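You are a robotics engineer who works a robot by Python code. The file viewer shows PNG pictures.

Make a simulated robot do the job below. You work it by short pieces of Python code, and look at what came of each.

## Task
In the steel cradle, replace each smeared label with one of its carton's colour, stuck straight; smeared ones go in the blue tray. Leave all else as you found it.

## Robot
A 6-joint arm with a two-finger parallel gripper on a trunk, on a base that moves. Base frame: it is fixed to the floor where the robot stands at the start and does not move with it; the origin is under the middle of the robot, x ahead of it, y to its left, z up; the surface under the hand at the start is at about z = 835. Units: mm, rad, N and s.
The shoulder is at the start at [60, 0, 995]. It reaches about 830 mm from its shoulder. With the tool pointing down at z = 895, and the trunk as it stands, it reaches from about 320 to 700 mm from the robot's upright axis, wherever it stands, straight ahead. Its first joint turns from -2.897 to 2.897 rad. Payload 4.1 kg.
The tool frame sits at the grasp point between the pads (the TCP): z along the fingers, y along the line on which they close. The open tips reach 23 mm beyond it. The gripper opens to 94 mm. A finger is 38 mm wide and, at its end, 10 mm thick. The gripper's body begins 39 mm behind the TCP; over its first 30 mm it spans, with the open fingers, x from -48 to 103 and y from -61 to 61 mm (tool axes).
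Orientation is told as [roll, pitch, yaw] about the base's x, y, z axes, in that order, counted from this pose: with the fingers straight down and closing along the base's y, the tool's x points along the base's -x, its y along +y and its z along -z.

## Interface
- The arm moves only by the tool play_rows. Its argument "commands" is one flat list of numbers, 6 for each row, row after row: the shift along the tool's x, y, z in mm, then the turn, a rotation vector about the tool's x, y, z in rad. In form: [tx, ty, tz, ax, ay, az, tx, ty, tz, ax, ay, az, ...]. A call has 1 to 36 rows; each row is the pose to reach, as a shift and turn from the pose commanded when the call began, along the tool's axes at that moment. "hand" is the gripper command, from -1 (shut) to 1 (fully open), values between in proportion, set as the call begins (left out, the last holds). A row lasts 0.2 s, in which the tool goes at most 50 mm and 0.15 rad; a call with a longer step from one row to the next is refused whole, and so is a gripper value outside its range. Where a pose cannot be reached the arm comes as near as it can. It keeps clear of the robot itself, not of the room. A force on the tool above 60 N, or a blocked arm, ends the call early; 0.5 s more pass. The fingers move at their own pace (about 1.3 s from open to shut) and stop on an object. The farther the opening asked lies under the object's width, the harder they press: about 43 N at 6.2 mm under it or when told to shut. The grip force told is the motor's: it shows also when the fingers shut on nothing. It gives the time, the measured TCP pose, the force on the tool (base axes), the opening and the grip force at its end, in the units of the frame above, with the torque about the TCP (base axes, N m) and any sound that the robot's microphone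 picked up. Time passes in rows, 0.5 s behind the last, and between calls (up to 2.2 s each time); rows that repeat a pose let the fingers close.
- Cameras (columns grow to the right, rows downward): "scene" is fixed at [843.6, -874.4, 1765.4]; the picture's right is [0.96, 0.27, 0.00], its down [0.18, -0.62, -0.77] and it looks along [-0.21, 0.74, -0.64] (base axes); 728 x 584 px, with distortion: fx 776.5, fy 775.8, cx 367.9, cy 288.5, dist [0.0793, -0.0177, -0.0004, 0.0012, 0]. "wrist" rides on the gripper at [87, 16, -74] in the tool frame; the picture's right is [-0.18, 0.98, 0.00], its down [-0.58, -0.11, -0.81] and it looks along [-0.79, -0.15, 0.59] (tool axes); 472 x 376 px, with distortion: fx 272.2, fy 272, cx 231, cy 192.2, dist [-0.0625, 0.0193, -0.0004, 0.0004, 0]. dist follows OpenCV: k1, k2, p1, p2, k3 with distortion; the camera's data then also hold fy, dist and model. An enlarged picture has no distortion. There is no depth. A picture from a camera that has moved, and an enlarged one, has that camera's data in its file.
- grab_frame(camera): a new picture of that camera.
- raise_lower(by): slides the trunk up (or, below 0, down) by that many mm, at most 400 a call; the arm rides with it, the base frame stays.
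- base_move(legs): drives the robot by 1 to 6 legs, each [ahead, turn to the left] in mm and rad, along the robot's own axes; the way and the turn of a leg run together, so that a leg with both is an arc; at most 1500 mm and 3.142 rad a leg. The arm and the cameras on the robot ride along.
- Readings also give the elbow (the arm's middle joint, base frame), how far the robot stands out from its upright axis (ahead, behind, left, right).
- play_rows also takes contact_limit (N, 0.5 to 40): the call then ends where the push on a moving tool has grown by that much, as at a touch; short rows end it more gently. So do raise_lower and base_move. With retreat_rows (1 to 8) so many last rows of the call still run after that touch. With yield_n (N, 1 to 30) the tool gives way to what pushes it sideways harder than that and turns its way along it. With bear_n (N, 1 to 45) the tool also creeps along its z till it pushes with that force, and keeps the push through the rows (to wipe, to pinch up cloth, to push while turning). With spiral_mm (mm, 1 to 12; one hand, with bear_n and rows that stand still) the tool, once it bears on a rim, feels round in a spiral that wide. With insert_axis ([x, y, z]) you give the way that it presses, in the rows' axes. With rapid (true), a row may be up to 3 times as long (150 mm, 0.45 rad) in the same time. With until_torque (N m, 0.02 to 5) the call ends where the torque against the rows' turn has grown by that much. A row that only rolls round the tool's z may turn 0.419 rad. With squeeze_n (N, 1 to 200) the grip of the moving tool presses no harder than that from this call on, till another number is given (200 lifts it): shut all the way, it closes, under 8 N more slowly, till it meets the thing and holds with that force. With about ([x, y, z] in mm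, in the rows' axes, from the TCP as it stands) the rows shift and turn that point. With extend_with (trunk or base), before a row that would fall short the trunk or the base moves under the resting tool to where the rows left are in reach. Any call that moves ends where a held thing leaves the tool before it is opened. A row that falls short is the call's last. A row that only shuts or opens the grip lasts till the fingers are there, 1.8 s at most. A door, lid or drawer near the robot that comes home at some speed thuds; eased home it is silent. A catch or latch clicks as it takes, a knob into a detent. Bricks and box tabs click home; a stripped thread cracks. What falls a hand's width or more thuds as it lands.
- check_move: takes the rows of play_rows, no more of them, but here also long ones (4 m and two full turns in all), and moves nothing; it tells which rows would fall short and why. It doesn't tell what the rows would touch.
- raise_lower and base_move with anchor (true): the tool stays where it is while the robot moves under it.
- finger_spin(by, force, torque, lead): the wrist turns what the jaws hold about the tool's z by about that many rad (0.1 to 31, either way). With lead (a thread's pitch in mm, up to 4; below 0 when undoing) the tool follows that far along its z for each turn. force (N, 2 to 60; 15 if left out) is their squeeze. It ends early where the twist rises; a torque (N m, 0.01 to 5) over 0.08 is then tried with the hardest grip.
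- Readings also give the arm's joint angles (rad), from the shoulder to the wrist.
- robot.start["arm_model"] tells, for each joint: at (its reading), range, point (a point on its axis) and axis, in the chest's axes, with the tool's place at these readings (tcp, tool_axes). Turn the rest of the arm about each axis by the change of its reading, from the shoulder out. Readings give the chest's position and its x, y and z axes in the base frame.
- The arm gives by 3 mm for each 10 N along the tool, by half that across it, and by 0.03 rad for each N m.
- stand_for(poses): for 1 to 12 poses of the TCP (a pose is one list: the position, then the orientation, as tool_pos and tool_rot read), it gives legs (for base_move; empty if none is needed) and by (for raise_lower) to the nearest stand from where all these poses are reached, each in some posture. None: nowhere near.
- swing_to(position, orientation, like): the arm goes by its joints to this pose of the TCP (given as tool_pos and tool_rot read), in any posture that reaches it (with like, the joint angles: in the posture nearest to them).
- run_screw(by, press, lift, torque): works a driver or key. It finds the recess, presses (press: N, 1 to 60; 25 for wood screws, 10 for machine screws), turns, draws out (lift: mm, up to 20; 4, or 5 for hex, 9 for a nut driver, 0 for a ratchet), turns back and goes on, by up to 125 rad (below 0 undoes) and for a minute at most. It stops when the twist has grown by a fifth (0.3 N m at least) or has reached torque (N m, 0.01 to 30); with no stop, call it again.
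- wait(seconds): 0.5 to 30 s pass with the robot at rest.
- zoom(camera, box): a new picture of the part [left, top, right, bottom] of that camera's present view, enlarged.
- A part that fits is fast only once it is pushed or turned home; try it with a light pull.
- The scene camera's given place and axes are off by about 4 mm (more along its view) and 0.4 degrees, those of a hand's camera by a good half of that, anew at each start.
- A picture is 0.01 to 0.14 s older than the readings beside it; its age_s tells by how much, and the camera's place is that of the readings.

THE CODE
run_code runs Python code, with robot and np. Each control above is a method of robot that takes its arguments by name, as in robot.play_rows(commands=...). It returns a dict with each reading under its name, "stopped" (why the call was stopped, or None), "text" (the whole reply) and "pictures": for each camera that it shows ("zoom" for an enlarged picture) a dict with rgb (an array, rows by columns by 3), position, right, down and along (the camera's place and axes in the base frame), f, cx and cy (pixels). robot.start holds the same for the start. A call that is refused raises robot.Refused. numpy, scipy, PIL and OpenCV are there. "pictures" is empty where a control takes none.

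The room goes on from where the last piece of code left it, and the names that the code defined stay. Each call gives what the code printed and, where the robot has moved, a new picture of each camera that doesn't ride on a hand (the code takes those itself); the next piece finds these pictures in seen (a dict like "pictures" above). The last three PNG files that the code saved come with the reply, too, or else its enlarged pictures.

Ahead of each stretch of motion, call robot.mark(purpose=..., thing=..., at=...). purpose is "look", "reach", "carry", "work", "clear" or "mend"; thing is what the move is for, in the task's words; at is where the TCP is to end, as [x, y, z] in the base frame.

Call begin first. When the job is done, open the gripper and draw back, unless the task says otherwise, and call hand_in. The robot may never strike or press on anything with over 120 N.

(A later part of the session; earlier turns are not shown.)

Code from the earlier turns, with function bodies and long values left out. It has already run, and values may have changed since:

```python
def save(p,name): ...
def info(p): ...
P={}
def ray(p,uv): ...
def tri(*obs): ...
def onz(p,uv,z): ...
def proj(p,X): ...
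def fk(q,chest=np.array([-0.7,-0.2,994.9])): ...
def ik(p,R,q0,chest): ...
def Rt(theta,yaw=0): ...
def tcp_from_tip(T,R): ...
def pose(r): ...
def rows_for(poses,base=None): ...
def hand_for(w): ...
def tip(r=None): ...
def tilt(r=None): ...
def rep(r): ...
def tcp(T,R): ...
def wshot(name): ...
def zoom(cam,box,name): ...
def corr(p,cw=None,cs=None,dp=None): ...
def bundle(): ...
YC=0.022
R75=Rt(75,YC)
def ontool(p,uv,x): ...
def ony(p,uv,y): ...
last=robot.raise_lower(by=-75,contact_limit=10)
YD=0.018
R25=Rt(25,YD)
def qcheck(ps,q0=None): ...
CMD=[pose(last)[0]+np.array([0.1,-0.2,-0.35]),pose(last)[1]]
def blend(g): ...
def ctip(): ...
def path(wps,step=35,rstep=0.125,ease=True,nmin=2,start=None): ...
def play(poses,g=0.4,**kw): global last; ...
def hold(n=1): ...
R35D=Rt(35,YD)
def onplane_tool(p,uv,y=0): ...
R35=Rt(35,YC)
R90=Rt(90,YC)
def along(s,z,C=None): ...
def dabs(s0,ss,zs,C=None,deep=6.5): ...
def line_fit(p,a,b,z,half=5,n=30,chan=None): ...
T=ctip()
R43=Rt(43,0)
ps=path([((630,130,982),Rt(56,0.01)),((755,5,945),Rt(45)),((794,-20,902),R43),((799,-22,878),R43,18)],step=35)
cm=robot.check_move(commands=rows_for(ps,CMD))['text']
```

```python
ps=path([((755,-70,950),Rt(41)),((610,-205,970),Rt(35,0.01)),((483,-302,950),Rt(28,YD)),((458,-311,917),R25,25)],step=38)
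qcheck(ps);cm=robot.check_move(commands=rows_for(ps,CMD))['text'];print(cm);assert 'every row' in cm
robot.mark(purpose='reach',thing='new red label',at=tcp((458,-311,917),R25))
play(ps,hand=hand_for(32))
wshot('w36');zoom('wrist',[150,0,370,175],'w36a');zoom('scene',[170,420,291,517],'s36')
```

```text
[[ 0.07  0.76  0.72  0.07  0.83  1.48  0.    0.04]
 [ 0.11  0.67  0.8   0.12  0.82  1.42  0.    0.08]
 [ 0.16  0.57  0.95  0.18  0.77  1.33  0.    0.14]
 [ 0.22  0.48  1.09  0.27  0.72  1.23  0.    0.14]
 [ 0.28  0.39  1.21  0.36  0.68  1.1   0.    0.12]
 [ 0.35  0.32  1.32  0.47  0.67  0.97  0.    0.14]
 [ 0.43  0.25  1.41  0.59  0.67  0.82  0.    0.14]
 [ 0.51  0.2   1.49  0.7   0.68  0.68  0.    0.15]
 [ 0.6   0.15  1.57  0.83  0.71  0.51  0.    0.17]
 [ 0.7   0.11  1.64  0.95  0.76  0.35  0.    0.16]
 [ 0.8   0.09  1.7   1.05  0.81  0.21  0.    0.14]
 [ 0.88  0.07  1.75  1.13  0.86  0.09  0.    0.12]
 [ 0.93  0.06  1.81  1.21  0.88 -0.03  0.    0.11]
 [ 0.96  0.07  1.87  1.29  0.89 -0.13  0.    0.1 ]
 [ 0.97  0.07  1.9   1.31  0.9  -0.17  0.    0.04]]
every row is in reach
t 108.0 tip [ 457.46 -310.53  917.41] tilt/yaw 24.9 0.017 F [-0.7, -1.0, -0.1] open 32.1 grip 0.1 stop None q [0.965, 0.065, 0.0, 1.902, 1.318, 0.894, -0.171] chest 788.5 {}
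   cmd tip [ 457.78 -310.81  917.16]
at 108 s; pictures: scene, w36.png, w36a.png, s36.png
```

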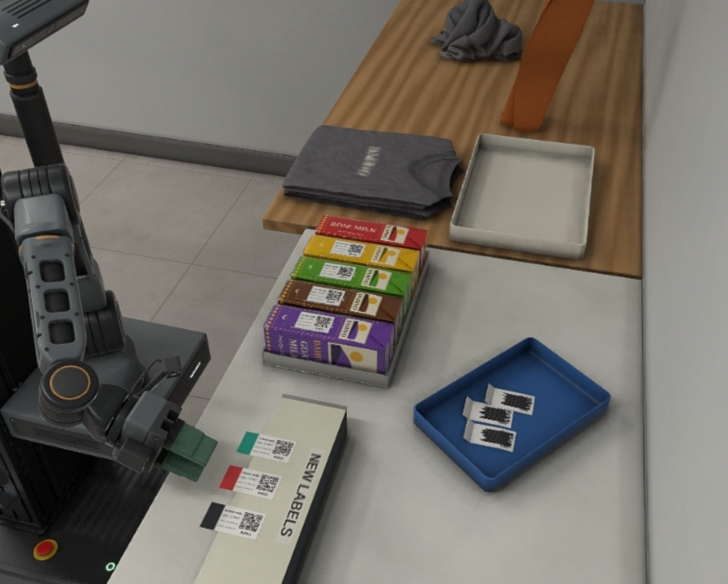

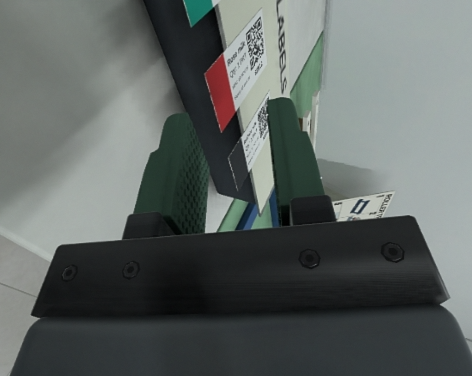

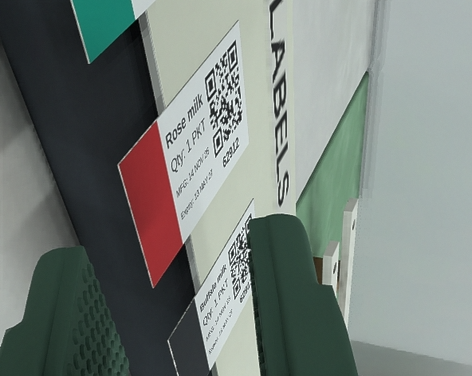

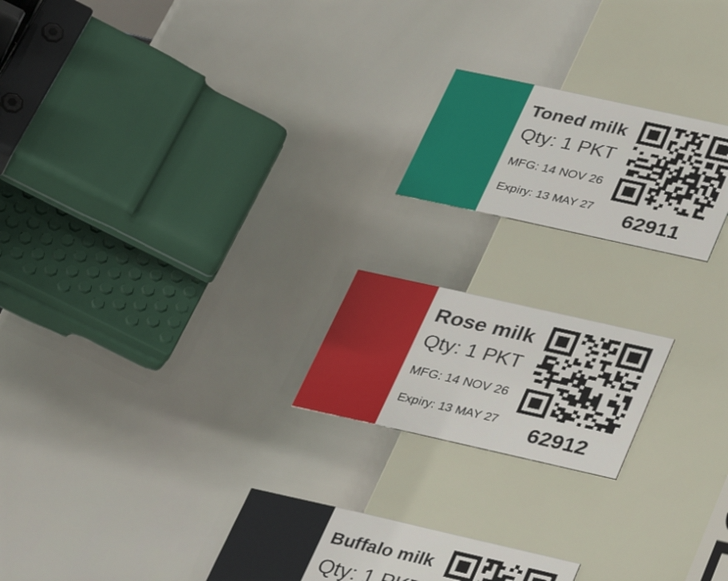

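```python
cs,cw=corr(P['s36']),corr(P['w36a']);N={}
for n,a,b in[('tip+y',(358,269),(118,165)),('tip-y',(292,406),(153,288)),('col+y',(438,287),(157,119)),('far+y',(675,339),(238,20))]:
    N[n],e=tri((cs,a),(cw,b));print(n,N[n],e[0])
m=(N['tip+y']+N['tip-y'])/2;off=ctip()-tip();print(m,off)
T=m+np.array([14,0.25,4.9])+0.7*off
assert np.linalg.norm(T-np.array([493.6,-310.5,900.3]))<3
robot.mark(purpose='reach',thing='new red label',at=tcp(T,R25))
play(path([(T+[-19,-0.2,7.8],R25),(T,R25)],step=12))
wshot('w37');zoom('wrist',[160,40,330,175],'w37a')
```

```text
tip+y [ 478.49 -291.21  894.89] 0.28066705555682125
tip-y [ 479.39 -329.12  894.73] 0.16179068138205996
col+y [ 498.18 -290.92  895.3 ] 0.006846461712645896
far+y [ 554.37 -289.94  894.97] 0.48845008187752414
[ 478.94 -310.16  894.81] [ 0.33 -0.28 -0.25]
t 109.4 tip [ 492.96 -310.43  899.11] tilt/yaw 24.9 0.017 F [0.1, -1.2, 0.4] open 32.1 grip 0.0 stop None q [0.894, 0.148, 0.0, 1.857, 1.365, 0.819, -0.199] chest 788.5 {}
   cmd tip [ 493.08 -310.24  899.37]
at 109 s; pictures: scene, w37.png, w37a.png
```

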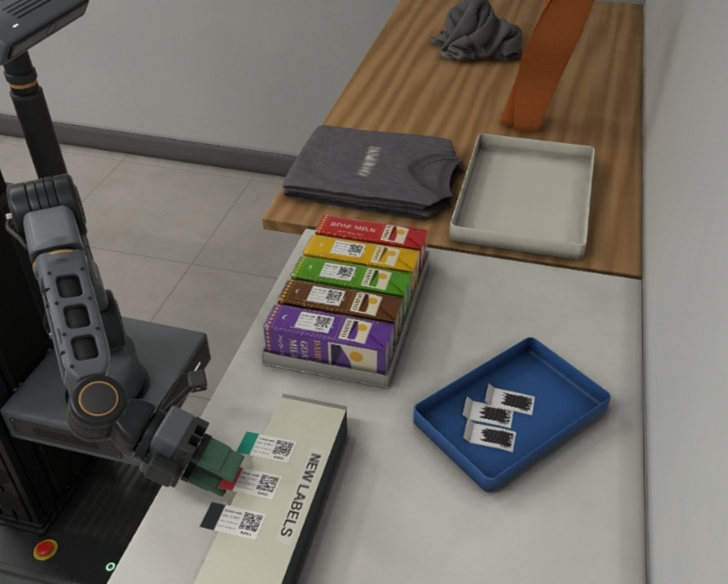

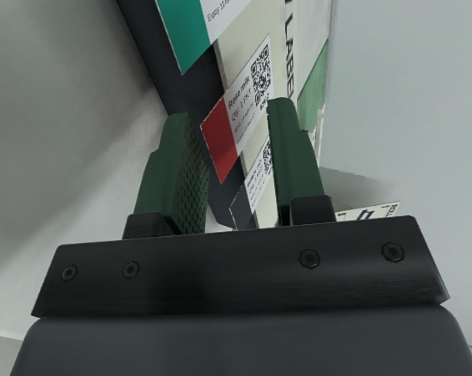

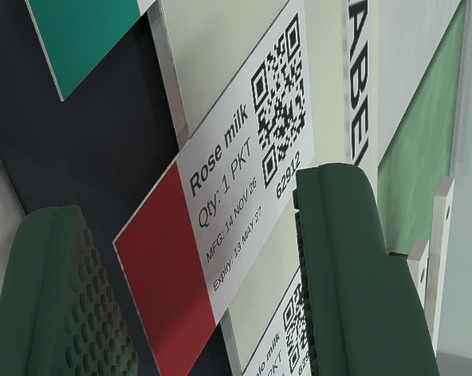

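```python
T=ctip()+[0.2,0,1.3]
robot.mark(purpose='work',thing='new red label',at=tcp(T+[19,0.4,54.5],R35D))
play([(tcp_from_tip(T,R25),R25)]*3,hand=-1)
assert last['finger_force']>20 and np.linalg.norm(last['wrist_force'])<8
play(path([(T+[2.9,0,9.5],Rt(30,YD)),(T+[16.4,0.3,38.5],R35D),(T+[19,0.4,54.5],R35D)],step=5,ease=False),contact_limit=10)
wshot('w38');zoom('wrist',[160,0,330,135],'w38a');zoom('scene',[190,405,311,502],'s38')
```

```text
t 110.2 tip [ 493.86 -309.83  901.21] tilt/yaw 24.9 0.017 F [-0.3, 0.7, 0.6] open 0.0 grip 41.5 stop None q [0.892, 0.145, 0.0, 1.857, 1.361, 0.82, -0.194] chest 788.5 {'mean force': [-0.08, -0.23, -0.43]}
   cmd tip [ 493.51 -310.07  900.89]
t 113.2 tip [ 512.96 -310.06  954.  ] tilt/yaw 35.3 0.015 F [0.6, 0.4, -0.8] open 0.0 grip 40.9 stop None q [0.822, 0.166, 0.0, 1.573, 0.902, 0.881, 0.319] chest 788.5 {}
   cmd tip [ 512.55 -309.93  954.7 ]
at 113 s; pictures: scene, w38.png, w38a.png, s38.png
```

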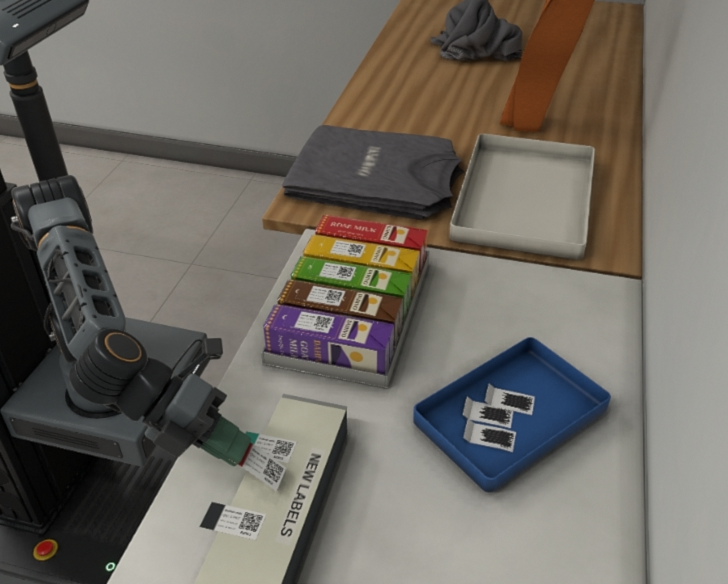

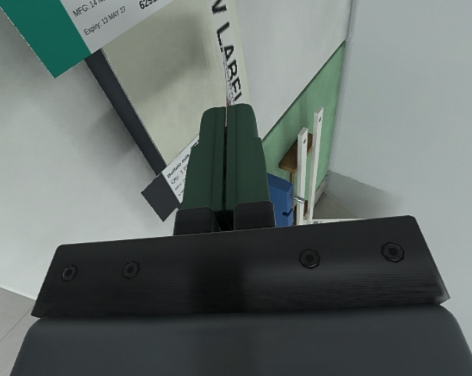

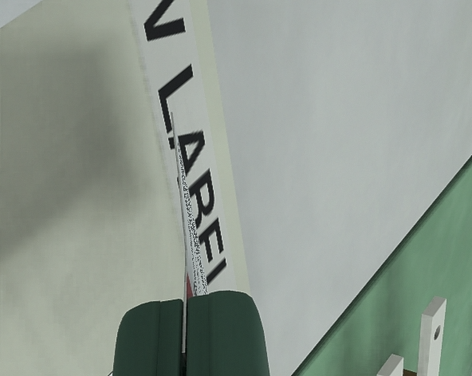

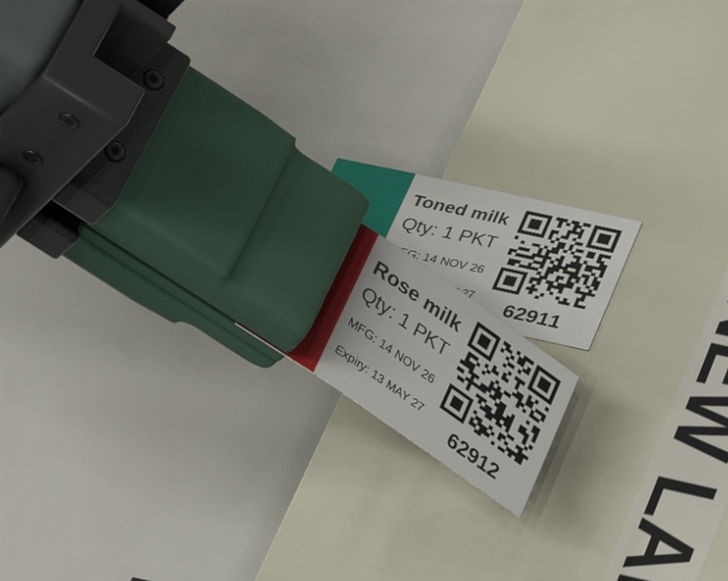

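```python
fr=np.array([onz(corr(P['s33']),uv,917.4) for uv in [(182,304),(136,397),(466,449),(505,352)]]);print('frame',fr,fr.mean(0),np.arctan2(*(fr[2]+fr[3]-fr[0]-fr[1])[[1,0]]))
FC=fr.mean(0)
tgt=np.array([FC[0]+38-48,FC[1]+0.3,968])
ps=path([((510,-290,976),R35D,22),((495,-50,982),R35),((485,205,980),R35),(tgt,R35)],step=36)
endp=[(tcp_from_tip(tgt+d,R35),R35) for d in([0,0,-10],[-9,0,-29],[-11.5,0,-40.5],[-31,0,-27])]
qcheck(ps+endp);cm=robot.check_move(commands=rows_for(ps+endp,CMD))['text'];print(cm);assert 'every row' in cm
robot.mark(purpose='carry',thing='new red label to the red carton',at=tcp(tgt,R35))
play(ps)
wshot('w39');zoom('wrist',[110,0,330,175],'w39a');zoom('scene',[295,175,416,272],'s39')
```

```text
frame [[437.7  278.15 917.4 ]
 [439.53 226.75 917.4 ]
 [544.42 228.44 917.4 ]
 [542.71 280.6  917.4 ]] [491.09 253.49 917.4 ] 0.01971131748750631
[[ 0.82  0.15  1.57  0.89  0.89  0.34  0.    0.02]
 [ 0.8   0.11  1.58  0.87  0.89  0.39  0.    0.04]
 [ 0.76  0.06  1.64  0.86  0.86  0.41  0.    0.06]
 [ 0.71 -0.01  1.71  0.84  0.82  0.45  0.    0.07]
 [ 0.64 -0.09  1.79  0.8   0.77  0.52  0.    0.08]
 [ 0.55 -0.16  1.86  0.74  0.71  0.62  0.    0.1 ]
 [ 0.44 -0.23  1.92  0.65  0.65  0.75  0.    0.13]
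 [ 0.32 -0.28  1.96  0.52  0.59  0.92  0.    0.17]
 [ 0.2  -0.31  1.99  0.36  0.54  1.13  0.    0.21]
 [ 0.08 -0.33  2.01  0.17  0.52  1.36  0.    0.23]
 [-0.05 -0.34  2.01 -0.04  0.51  1.62  0.    0.26]
 [-0.17 -0.33  2.01 -0.25  0.53  1.87  0.    0.25]
 [-0.29 -0.31  1.99 -0.43  0.56  2.1   0.    0.22]
 [-0.41 -0.28  1.96 -0.57  0.61  2.28  0.    0.19]
 [-0.51 -0.23  1.92 -0.68  0.66  2.43  0.    0.15]
 [-0.61 -0.18  1.88 -0.75  0.72  2.55  0.    0.12]
 [-0.69 -0.12  1.83 -0.81  0.77  2.64  0.    0.1 ]
 [-0.75 -0.07  1.8  -0.86  0.8   2.72  0.    0.08]
 [-0.77 -0.05  1.79 -0.87  0.81  2.75  0.    0.03]
 [-0.77 -0.05  1.81 -0.89  0.8   2.78  0.    0.03]
 [-0.79 -0.06  1.88 -0.95  0.78  2.86  0.    0.08]
 [-0.79 -0.06  1.92 -0.98  0.76  2.9   0.    0.04]
 [-0.83 -0.11  1.93 -0.96  0.81  2.89  0.    0.05]]
every row is in reach
t 117.4 tip [480.97 255.91 968.92] tilt/yaw 35.3 0.019 F [0.1, 0.5, -0.3] open 0.0 grip 40.6 stop None q [-0.775, -0.049, 0.0, 1.782, -0.871, 0.824, 2.744] chest 788.5 {}
   cmd tip [481.04 254.64 968.37]
at 117 s; pictures: scene, w39.png, w39a.png, s39.png
```

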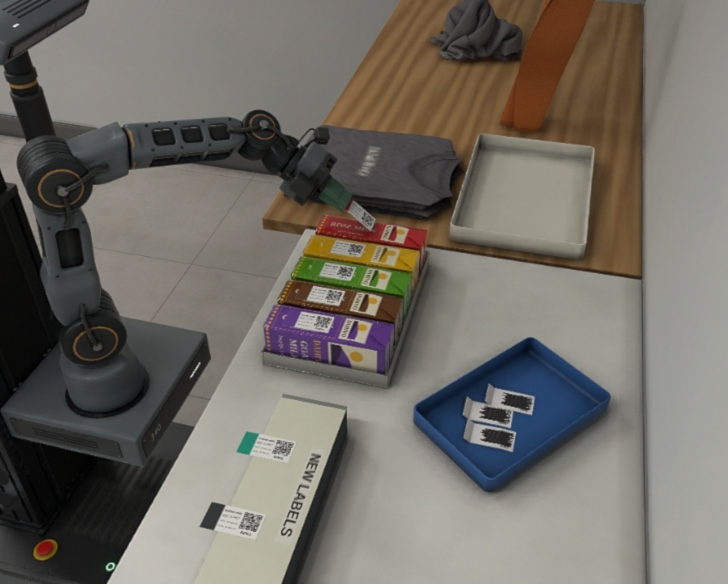

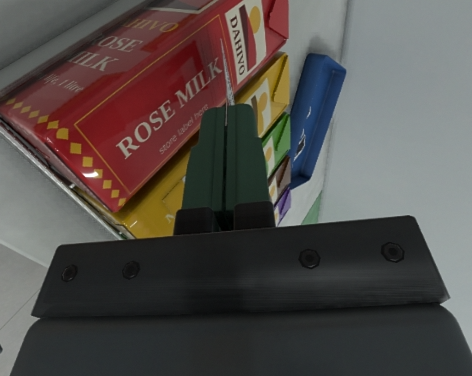

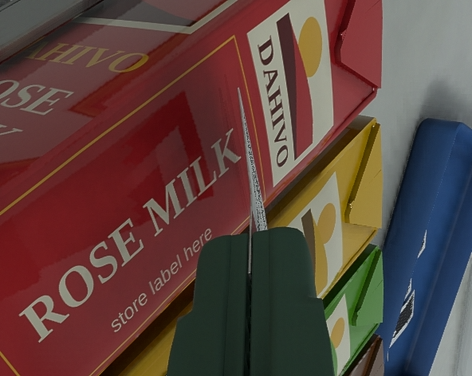

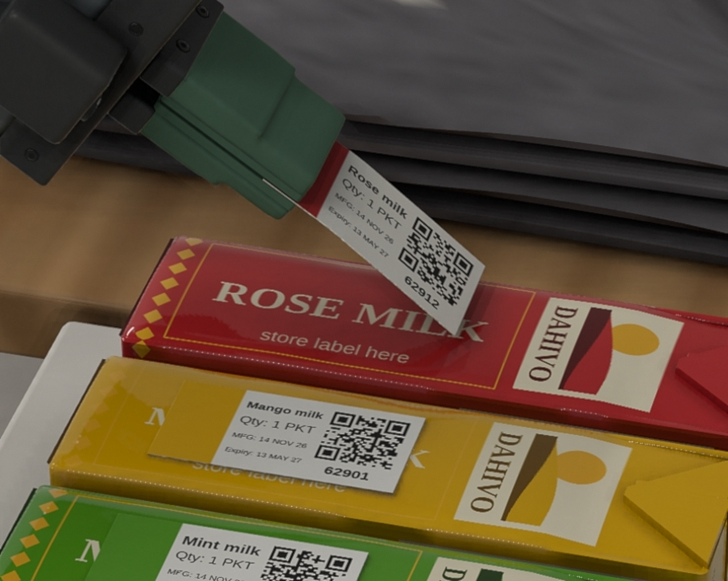

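```python
t,R=pose(last)
cs,cw=corr(P['s39']),corr(P['w39a'])
X,e=tri((cs,(485,267)),(cw,(238,87)));print('far+y',X,e,R.T@(X-t));zf=X[2]
Xm=onz(cs,(455,337),zf);print('far-y',Xm,R.T@(Xm-t))
for n,uv,y in[('col+y',(350,150),-0.1),('col-y',(315,217),-0.1),('tip-y',(261,178),0)]:
    L=onplane_tool(P['s39'],uv,y);print(n,L,t+R@L)
print('fr f+y',tri((cs,(534,292)),(cw,(235,36))))
k,sd=line_fit(P['s39'],(166,337),(495,389),917.4,chan=lambda im:im[...,1]);print('near edge slope %.4f y@491 %.2f sd %.2f'%(k[0],np.polyval(k,491),sd))
```

```text
far+y [528.57 275.1  928.33] [0.5264487081546255, 0.5264487081547401] [18.41 -5.39 85.55]
far-y [529.34 236.43 928.33] [-20.27  -5.46  85.65]
col+y [16.57 -0.1  29.23] [485.69 272.56 965.18]
col-y [-21.36  -0.1   28.86] [486.1  234.64 965.51]
tip-y [-22.1    0.     8.71] [469.72 233.62 977.24]
fr f+y (array([542.97, 280.9 , 917.78]), [0.6589375697921244, 0.6589375697922252])
near edge slope 0.0139 y@491 227.97 sd 0.20
at 117 s; pictures: none, as the robot has not moved
```

```python
Rl=CMD[1].copy();T=ctip()+[0.2,-0.9,0];T[2]=958.6
wp=[T,T+[-5.1,-0.1,-9.3],T+[-9.1,-0.2,-19],T+[-11.1,-0.25,-27.1],T+[-11.5,-0.3,-30.7]]
robot.mark(purpose='carry',thing='new red label onto the red carton',at=tcp(wp[-1],Rl))
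play(path([(w_,Rl) for w_ in wp],step=4.5,ease=False),contact_limit=4)
wshot('w40');zoom('wrist',[160,10,340,153],'w40a');zoom('scene',[295,185,416,282],'s40')
```

```text
t 119.7 tip [469.57 253.55 926.82] tilt/yaw 35.3 0.021 F [0.6, 0.5, -0.6] open 0.0 grip 40.3 stop None q [-0.796, -0.063, 0.0, 1.918, -0.972, 0.764, 2.894] chest 788.5 {}
   cmd tip [469.67 253.48 927.47]
at 120 s; pictures: scene, w40.png, w40a.png, s40.png
```

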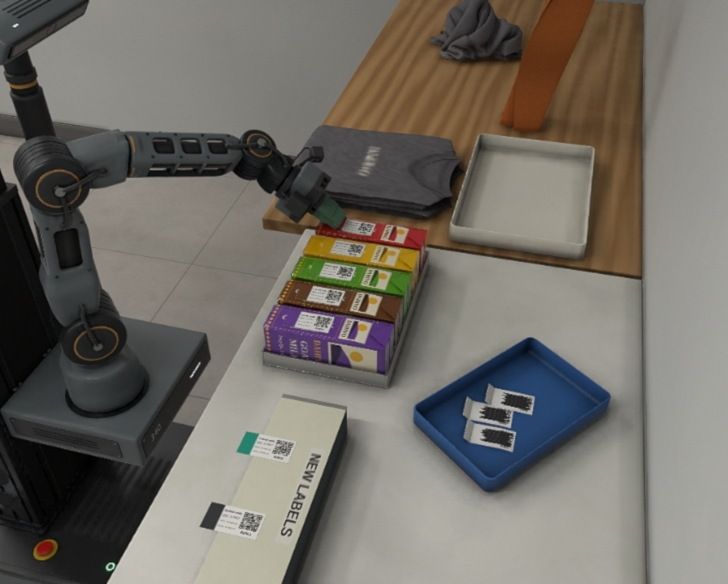

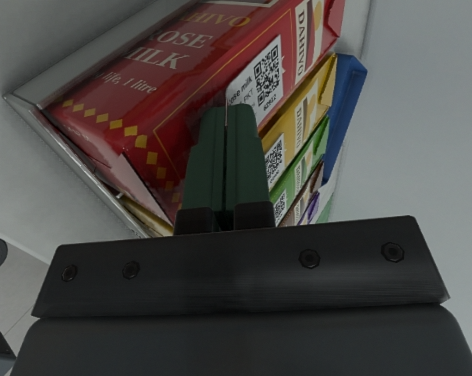

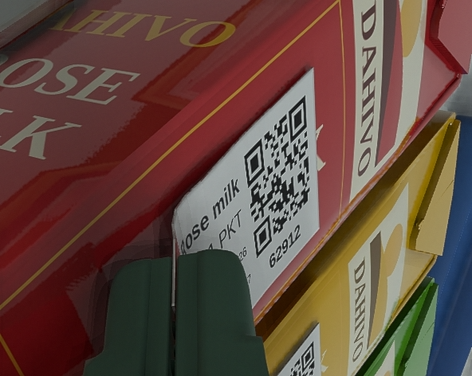

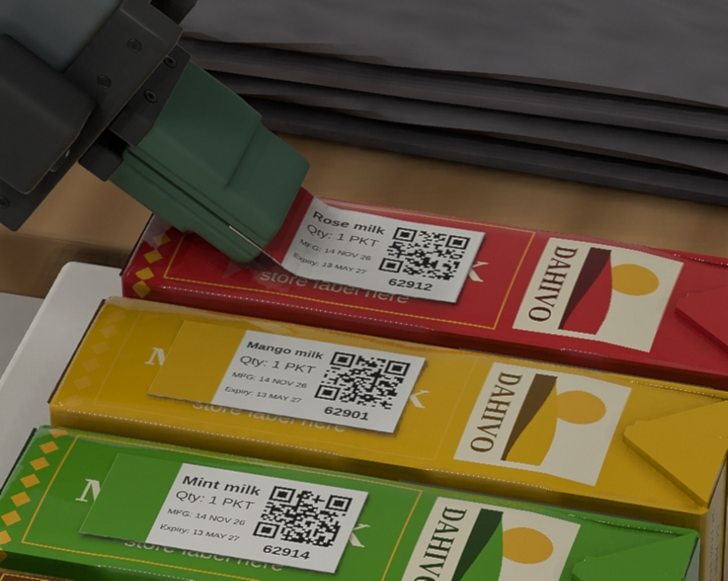

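```python
T=ctip()
robot.mark(purpose='clear',thing='new red label',at=tcp(T+[-20,-0.4,13.7],Rl))
play([(tcp_from_tip(T+[0.5,0,0.8],Rl),Rl),(tcp_from_tip(T+[0.8,0,1.7],Rl),Rl)],hand=hand_for(7))
assert last['opening']>4
play(path([(T+[-9,-0.2,6.7],Rl),(T+[-20,-0.4,13.7],Rl)],step=8))
wshot('w41');zoom('wrist',[140,0,340,160],'w41a');zoom('scene',[295,185,416,282],'s41')
```

```text
t 120.6 tip [468.28 252.75 931.07] tilt/yaw 34.8 0.026 F [-0.8, -1.7, 2.6] open 5.9 grip 0.0 stop None q [-0.794, -0.065, 0.0, 1.916, -0.976, 0.761, 2.894] chest 788.5 {}
   cmd tip [470.47 253.48 929.17]
t 121.8 tip [448.72 252.85 940.69] tilt/yaw 35.1 0.024 F [-0.6, 0.3, -0.7] open 5.8 grip 0.1 stop None q [-0.836, -0.115, 0.0, 1.936, -0.96, 0.813, 2.889] chest 788.5 {}
   cmd tip [449.29 252.99 940.98]
at 122 s; pictures: scene, w41.png, w41a.png, s41.png
```

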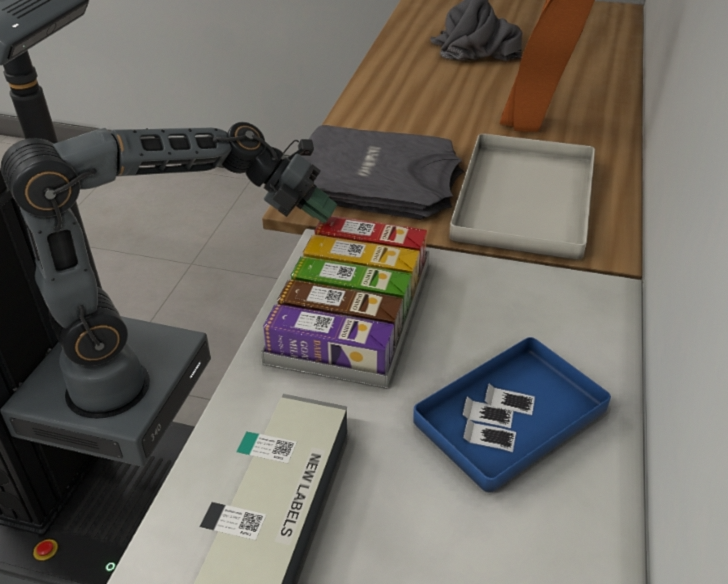

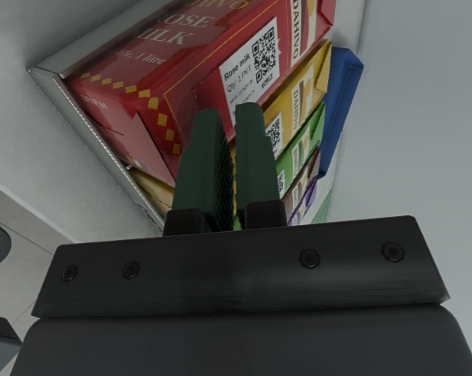

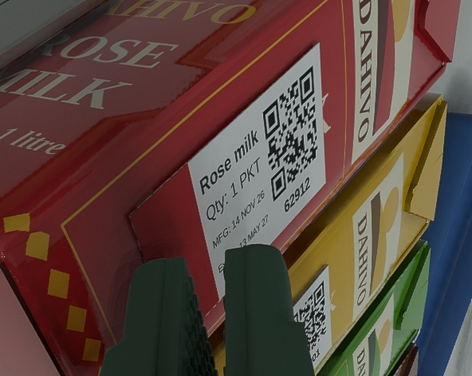

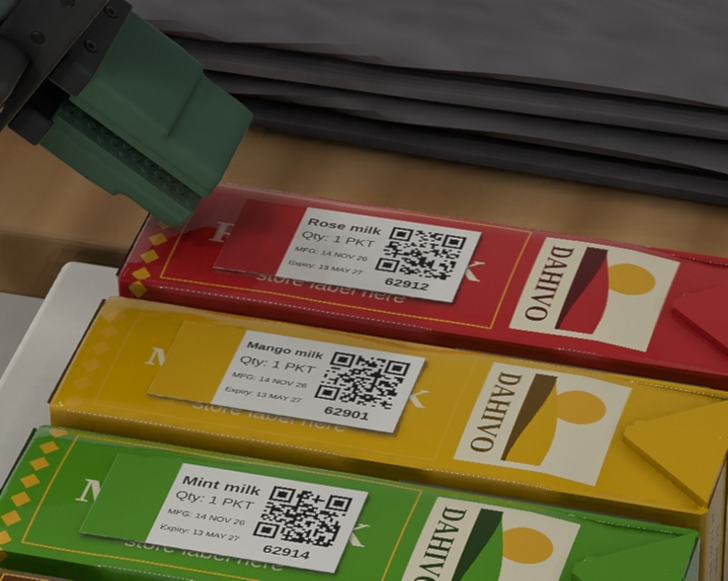

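```python
cs=corr(P['s41'])
lab=np.array([onz(cs,uv,919.5) for uv in [(308,208),(275,276),(451,302),(481,233),(213,268)]]);print(lab)
print('yaw',np.arctan2(*(lab[2]+lab[3]-lab[0]-lab[1])[[1,0]]),np.arctan2(*(lab[2]-lab[4])[[1,0]]))
LC=(lab[2]+lab[3])/2-38*np.array([1,YC,0]);print(LC)
ps=path([(along(-15,948),Rt(60,YC)),(along(22,938),Rt(86,YC)),(along(27.5,926),R90)],step=25)
cm=robot.check_move(commands=rows_for(ps,CMD))['text'];print(cm);assert 'every row' in cm
robot.mark(purpose='reach',thing='new red label',at=tcp(along(27.5,926),R90))
play(ps,hand=-1)
robot.mark(purpose='work',thing='new red label',at=tcp(along(-28,919),R90))
first=[(tcp_from_tip(along(27.5,z),R90),R90) for z in(922.5,919.5,916,913,913,913)]
play(first+dabs(27.5,[6.5,-14.5,-28],919.5))
wshot('w42');zoom('scene',[295,185,416,282],'s42')
```

```text
[[471.69 271.17 919.5 ]
 [472.59 233.75 919.5 ]
 [528.39 235.44 919.5 ]
 [527.53 272.88 919.5 ]
 [452.93 232.56 919.5 ]]
yaw 0.030421026209642727 0.03804030526391118
[489.96 253.32 919.5 ]
every row is in reach
t 124.2 tip [517.45 251.84 925.7 ] tilt/yaw 89.8 0.027 F [0.3, -0.6, 0.0] open 0.0 grip 33.0 stop None q [-0.504, 0.56, 0.0, 0.845, 0.003, 1.737, 2.049] chest 788.5 {}
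   cmd tip [517.46 253.09 925.88]
t 130.9 tip [461.78 253.15 919.5 ] tilt/yaw 89.5 0.029 F [1.2, 1.2, 13.3] open 0.0 grip 33.3 stop None q [-0.562, 0.34, 0.0, 1.197, -0.002, 1.597, 2.107] chest 788.6 {'mean force': [1.4, 1.15, 12.78]}
   cmd tip [461.96 252.71 913.  ]
at 131 s; pictures: scene, w42.png, s42.png
```

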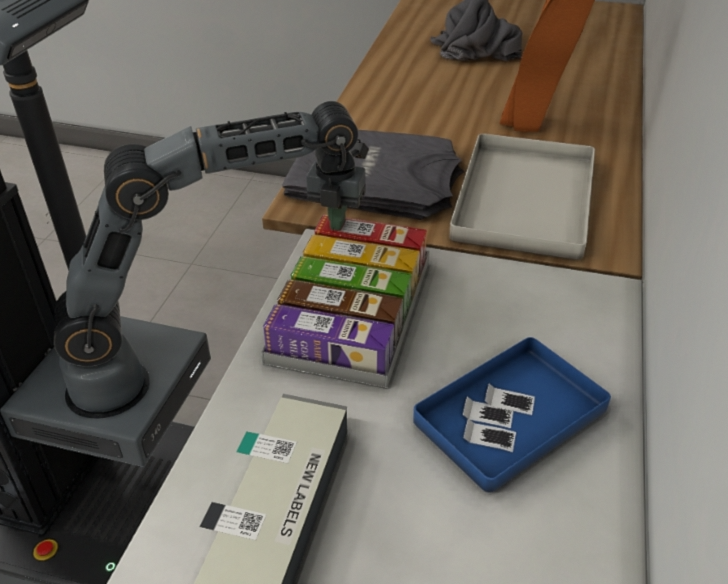

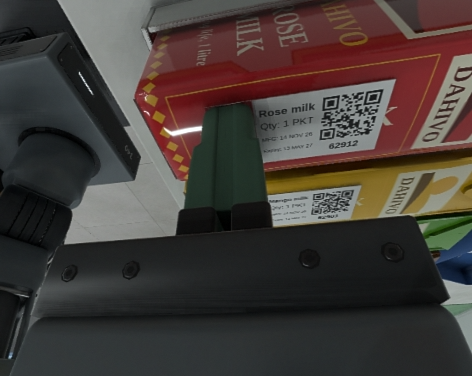

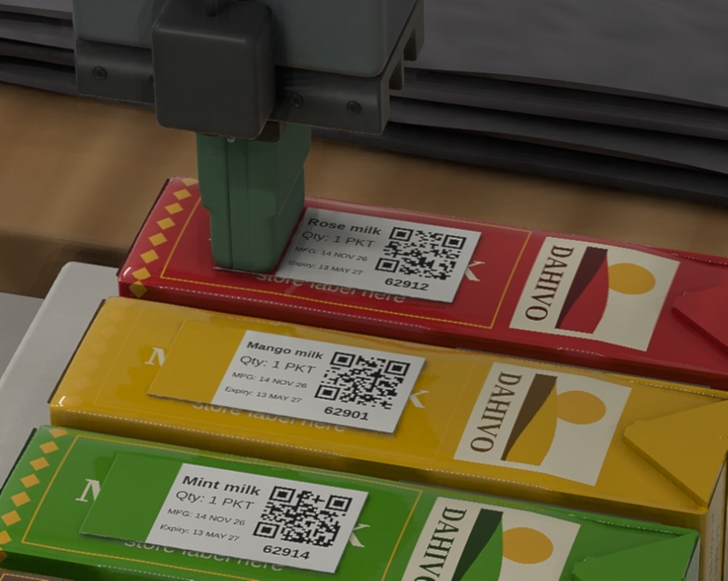

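```python
ps=path([(along(-28,926),R90,7),(along(-32,950),Rt(87,YC),18),((400,215,1020),R75)],step=30)
robot.mark(purpose='clear',thing='new red label',at=tcp((400,215,1020),R75))
play(ps[:3]);play(ps[3:],hand=1)
zoom('scene',[255,280,376,377],'f1');zoom('scene',[285,200,406,297],'f2');zoom('scene',[160,190,640,575],'f3')
```

```text
t 132.0 tip [460.44 252.42 934.31] tilt/yaw 88.4 0.026 F [0.0, -0.8, 1.4] open 0.0 grip 33.0 stop None q [-0.569, 0.332, 0.0, 1.161, -0.016, 1.627, 2.114] chest 788.4 {}
   cmd tip [460.78 252.58 934.63]
t 133.4 tip [ 399.42  214.22 1019.6 ] tilt/yaw 74.8 0.020 F [0.7, 1.4, -0.7] open 83.0 grip 1.9 stop None q [-0.641, 0.009, 0.0, 1.333, -0.152, 1.583, 2.175] chest 788.5 {}
   cmd tip [ 399.77  214.69 1019.84]
at 133 s; pictures: scene, f1.png, f2.png, f3.png
```

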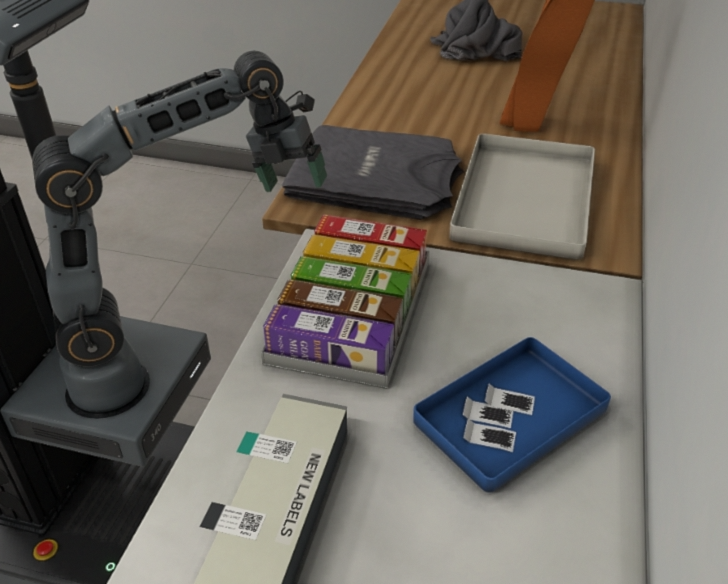

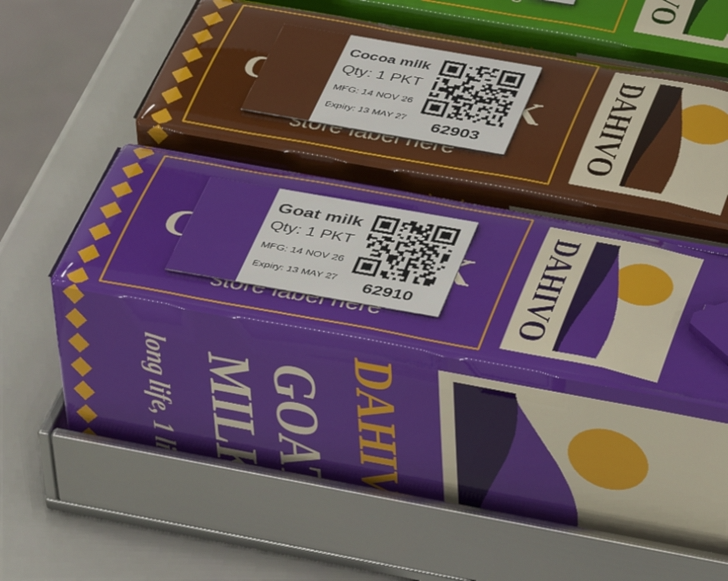

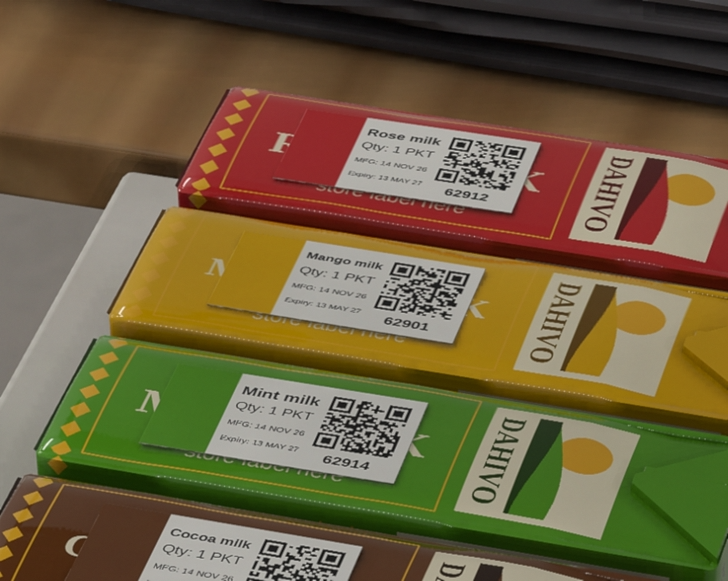

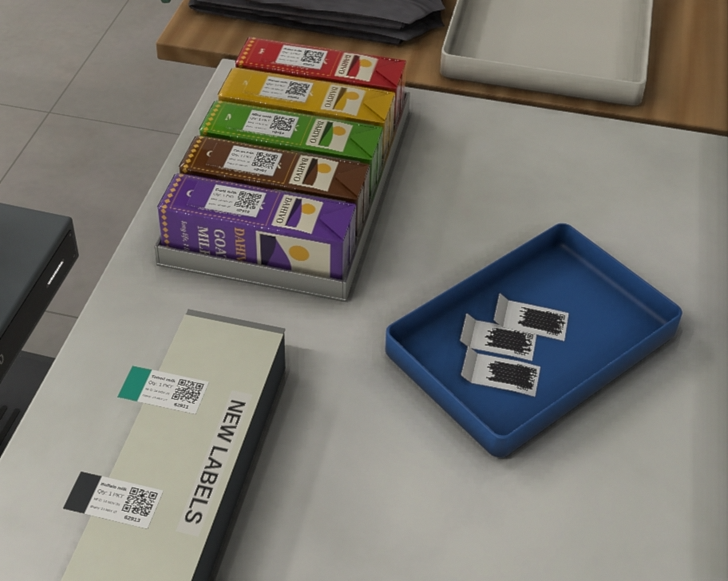

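```python
def meas(p,lab,fr):
    c=corr(P[p]);L=np.array([onz(c,uv,919.5) for uv in lab]);F=np.array([onz(c,uv,917.4) for uv in fr])
    a=lambda Q:np.degrees(np.arctan2(*(Q[2]+Q[3]-Q[0]-Q[1])[[1,0]]))
    return round(a(L)-a(F),2),((L[2]+L[3])/2-38*np.array([1,YC,0])-F.mean(0))[:2]
print('purple',meas('f1',[(279,189),(236,283),(441,317),(478,222)],[(165,156),(101,282),(481,349),(533,220)]))
print('brown (untouched)',meas('f1',[(349,35),(308,120),(503,154),(542,67)],[(239,5),(182,125),(550,183),(600,67)]))
print('green',meas('f2',[(242,374),(207,453),(395,484),(427,402)],[(133,346),(82,452),(435,512),(481,402)]))
print('red',meas('f2',[(368,118),(335,187),(511,213),(541,143)],[(266,95),(219,188),(551,239),(590,141)]))
```

```text
purple (np.float64(0.7), array([1.29, 0.35]))
brown (untouched) (np.float64(-0.44), array([-0.09,  0.21]))
green (np.float64(0.6), array([0.83, 0.02]))
red (np.float64(0.13), array([0.58, 0.02]))
at 133 s; pictures: none, as the robot has not moved
```

Request:
hand_in()

```text
Handed in.
```

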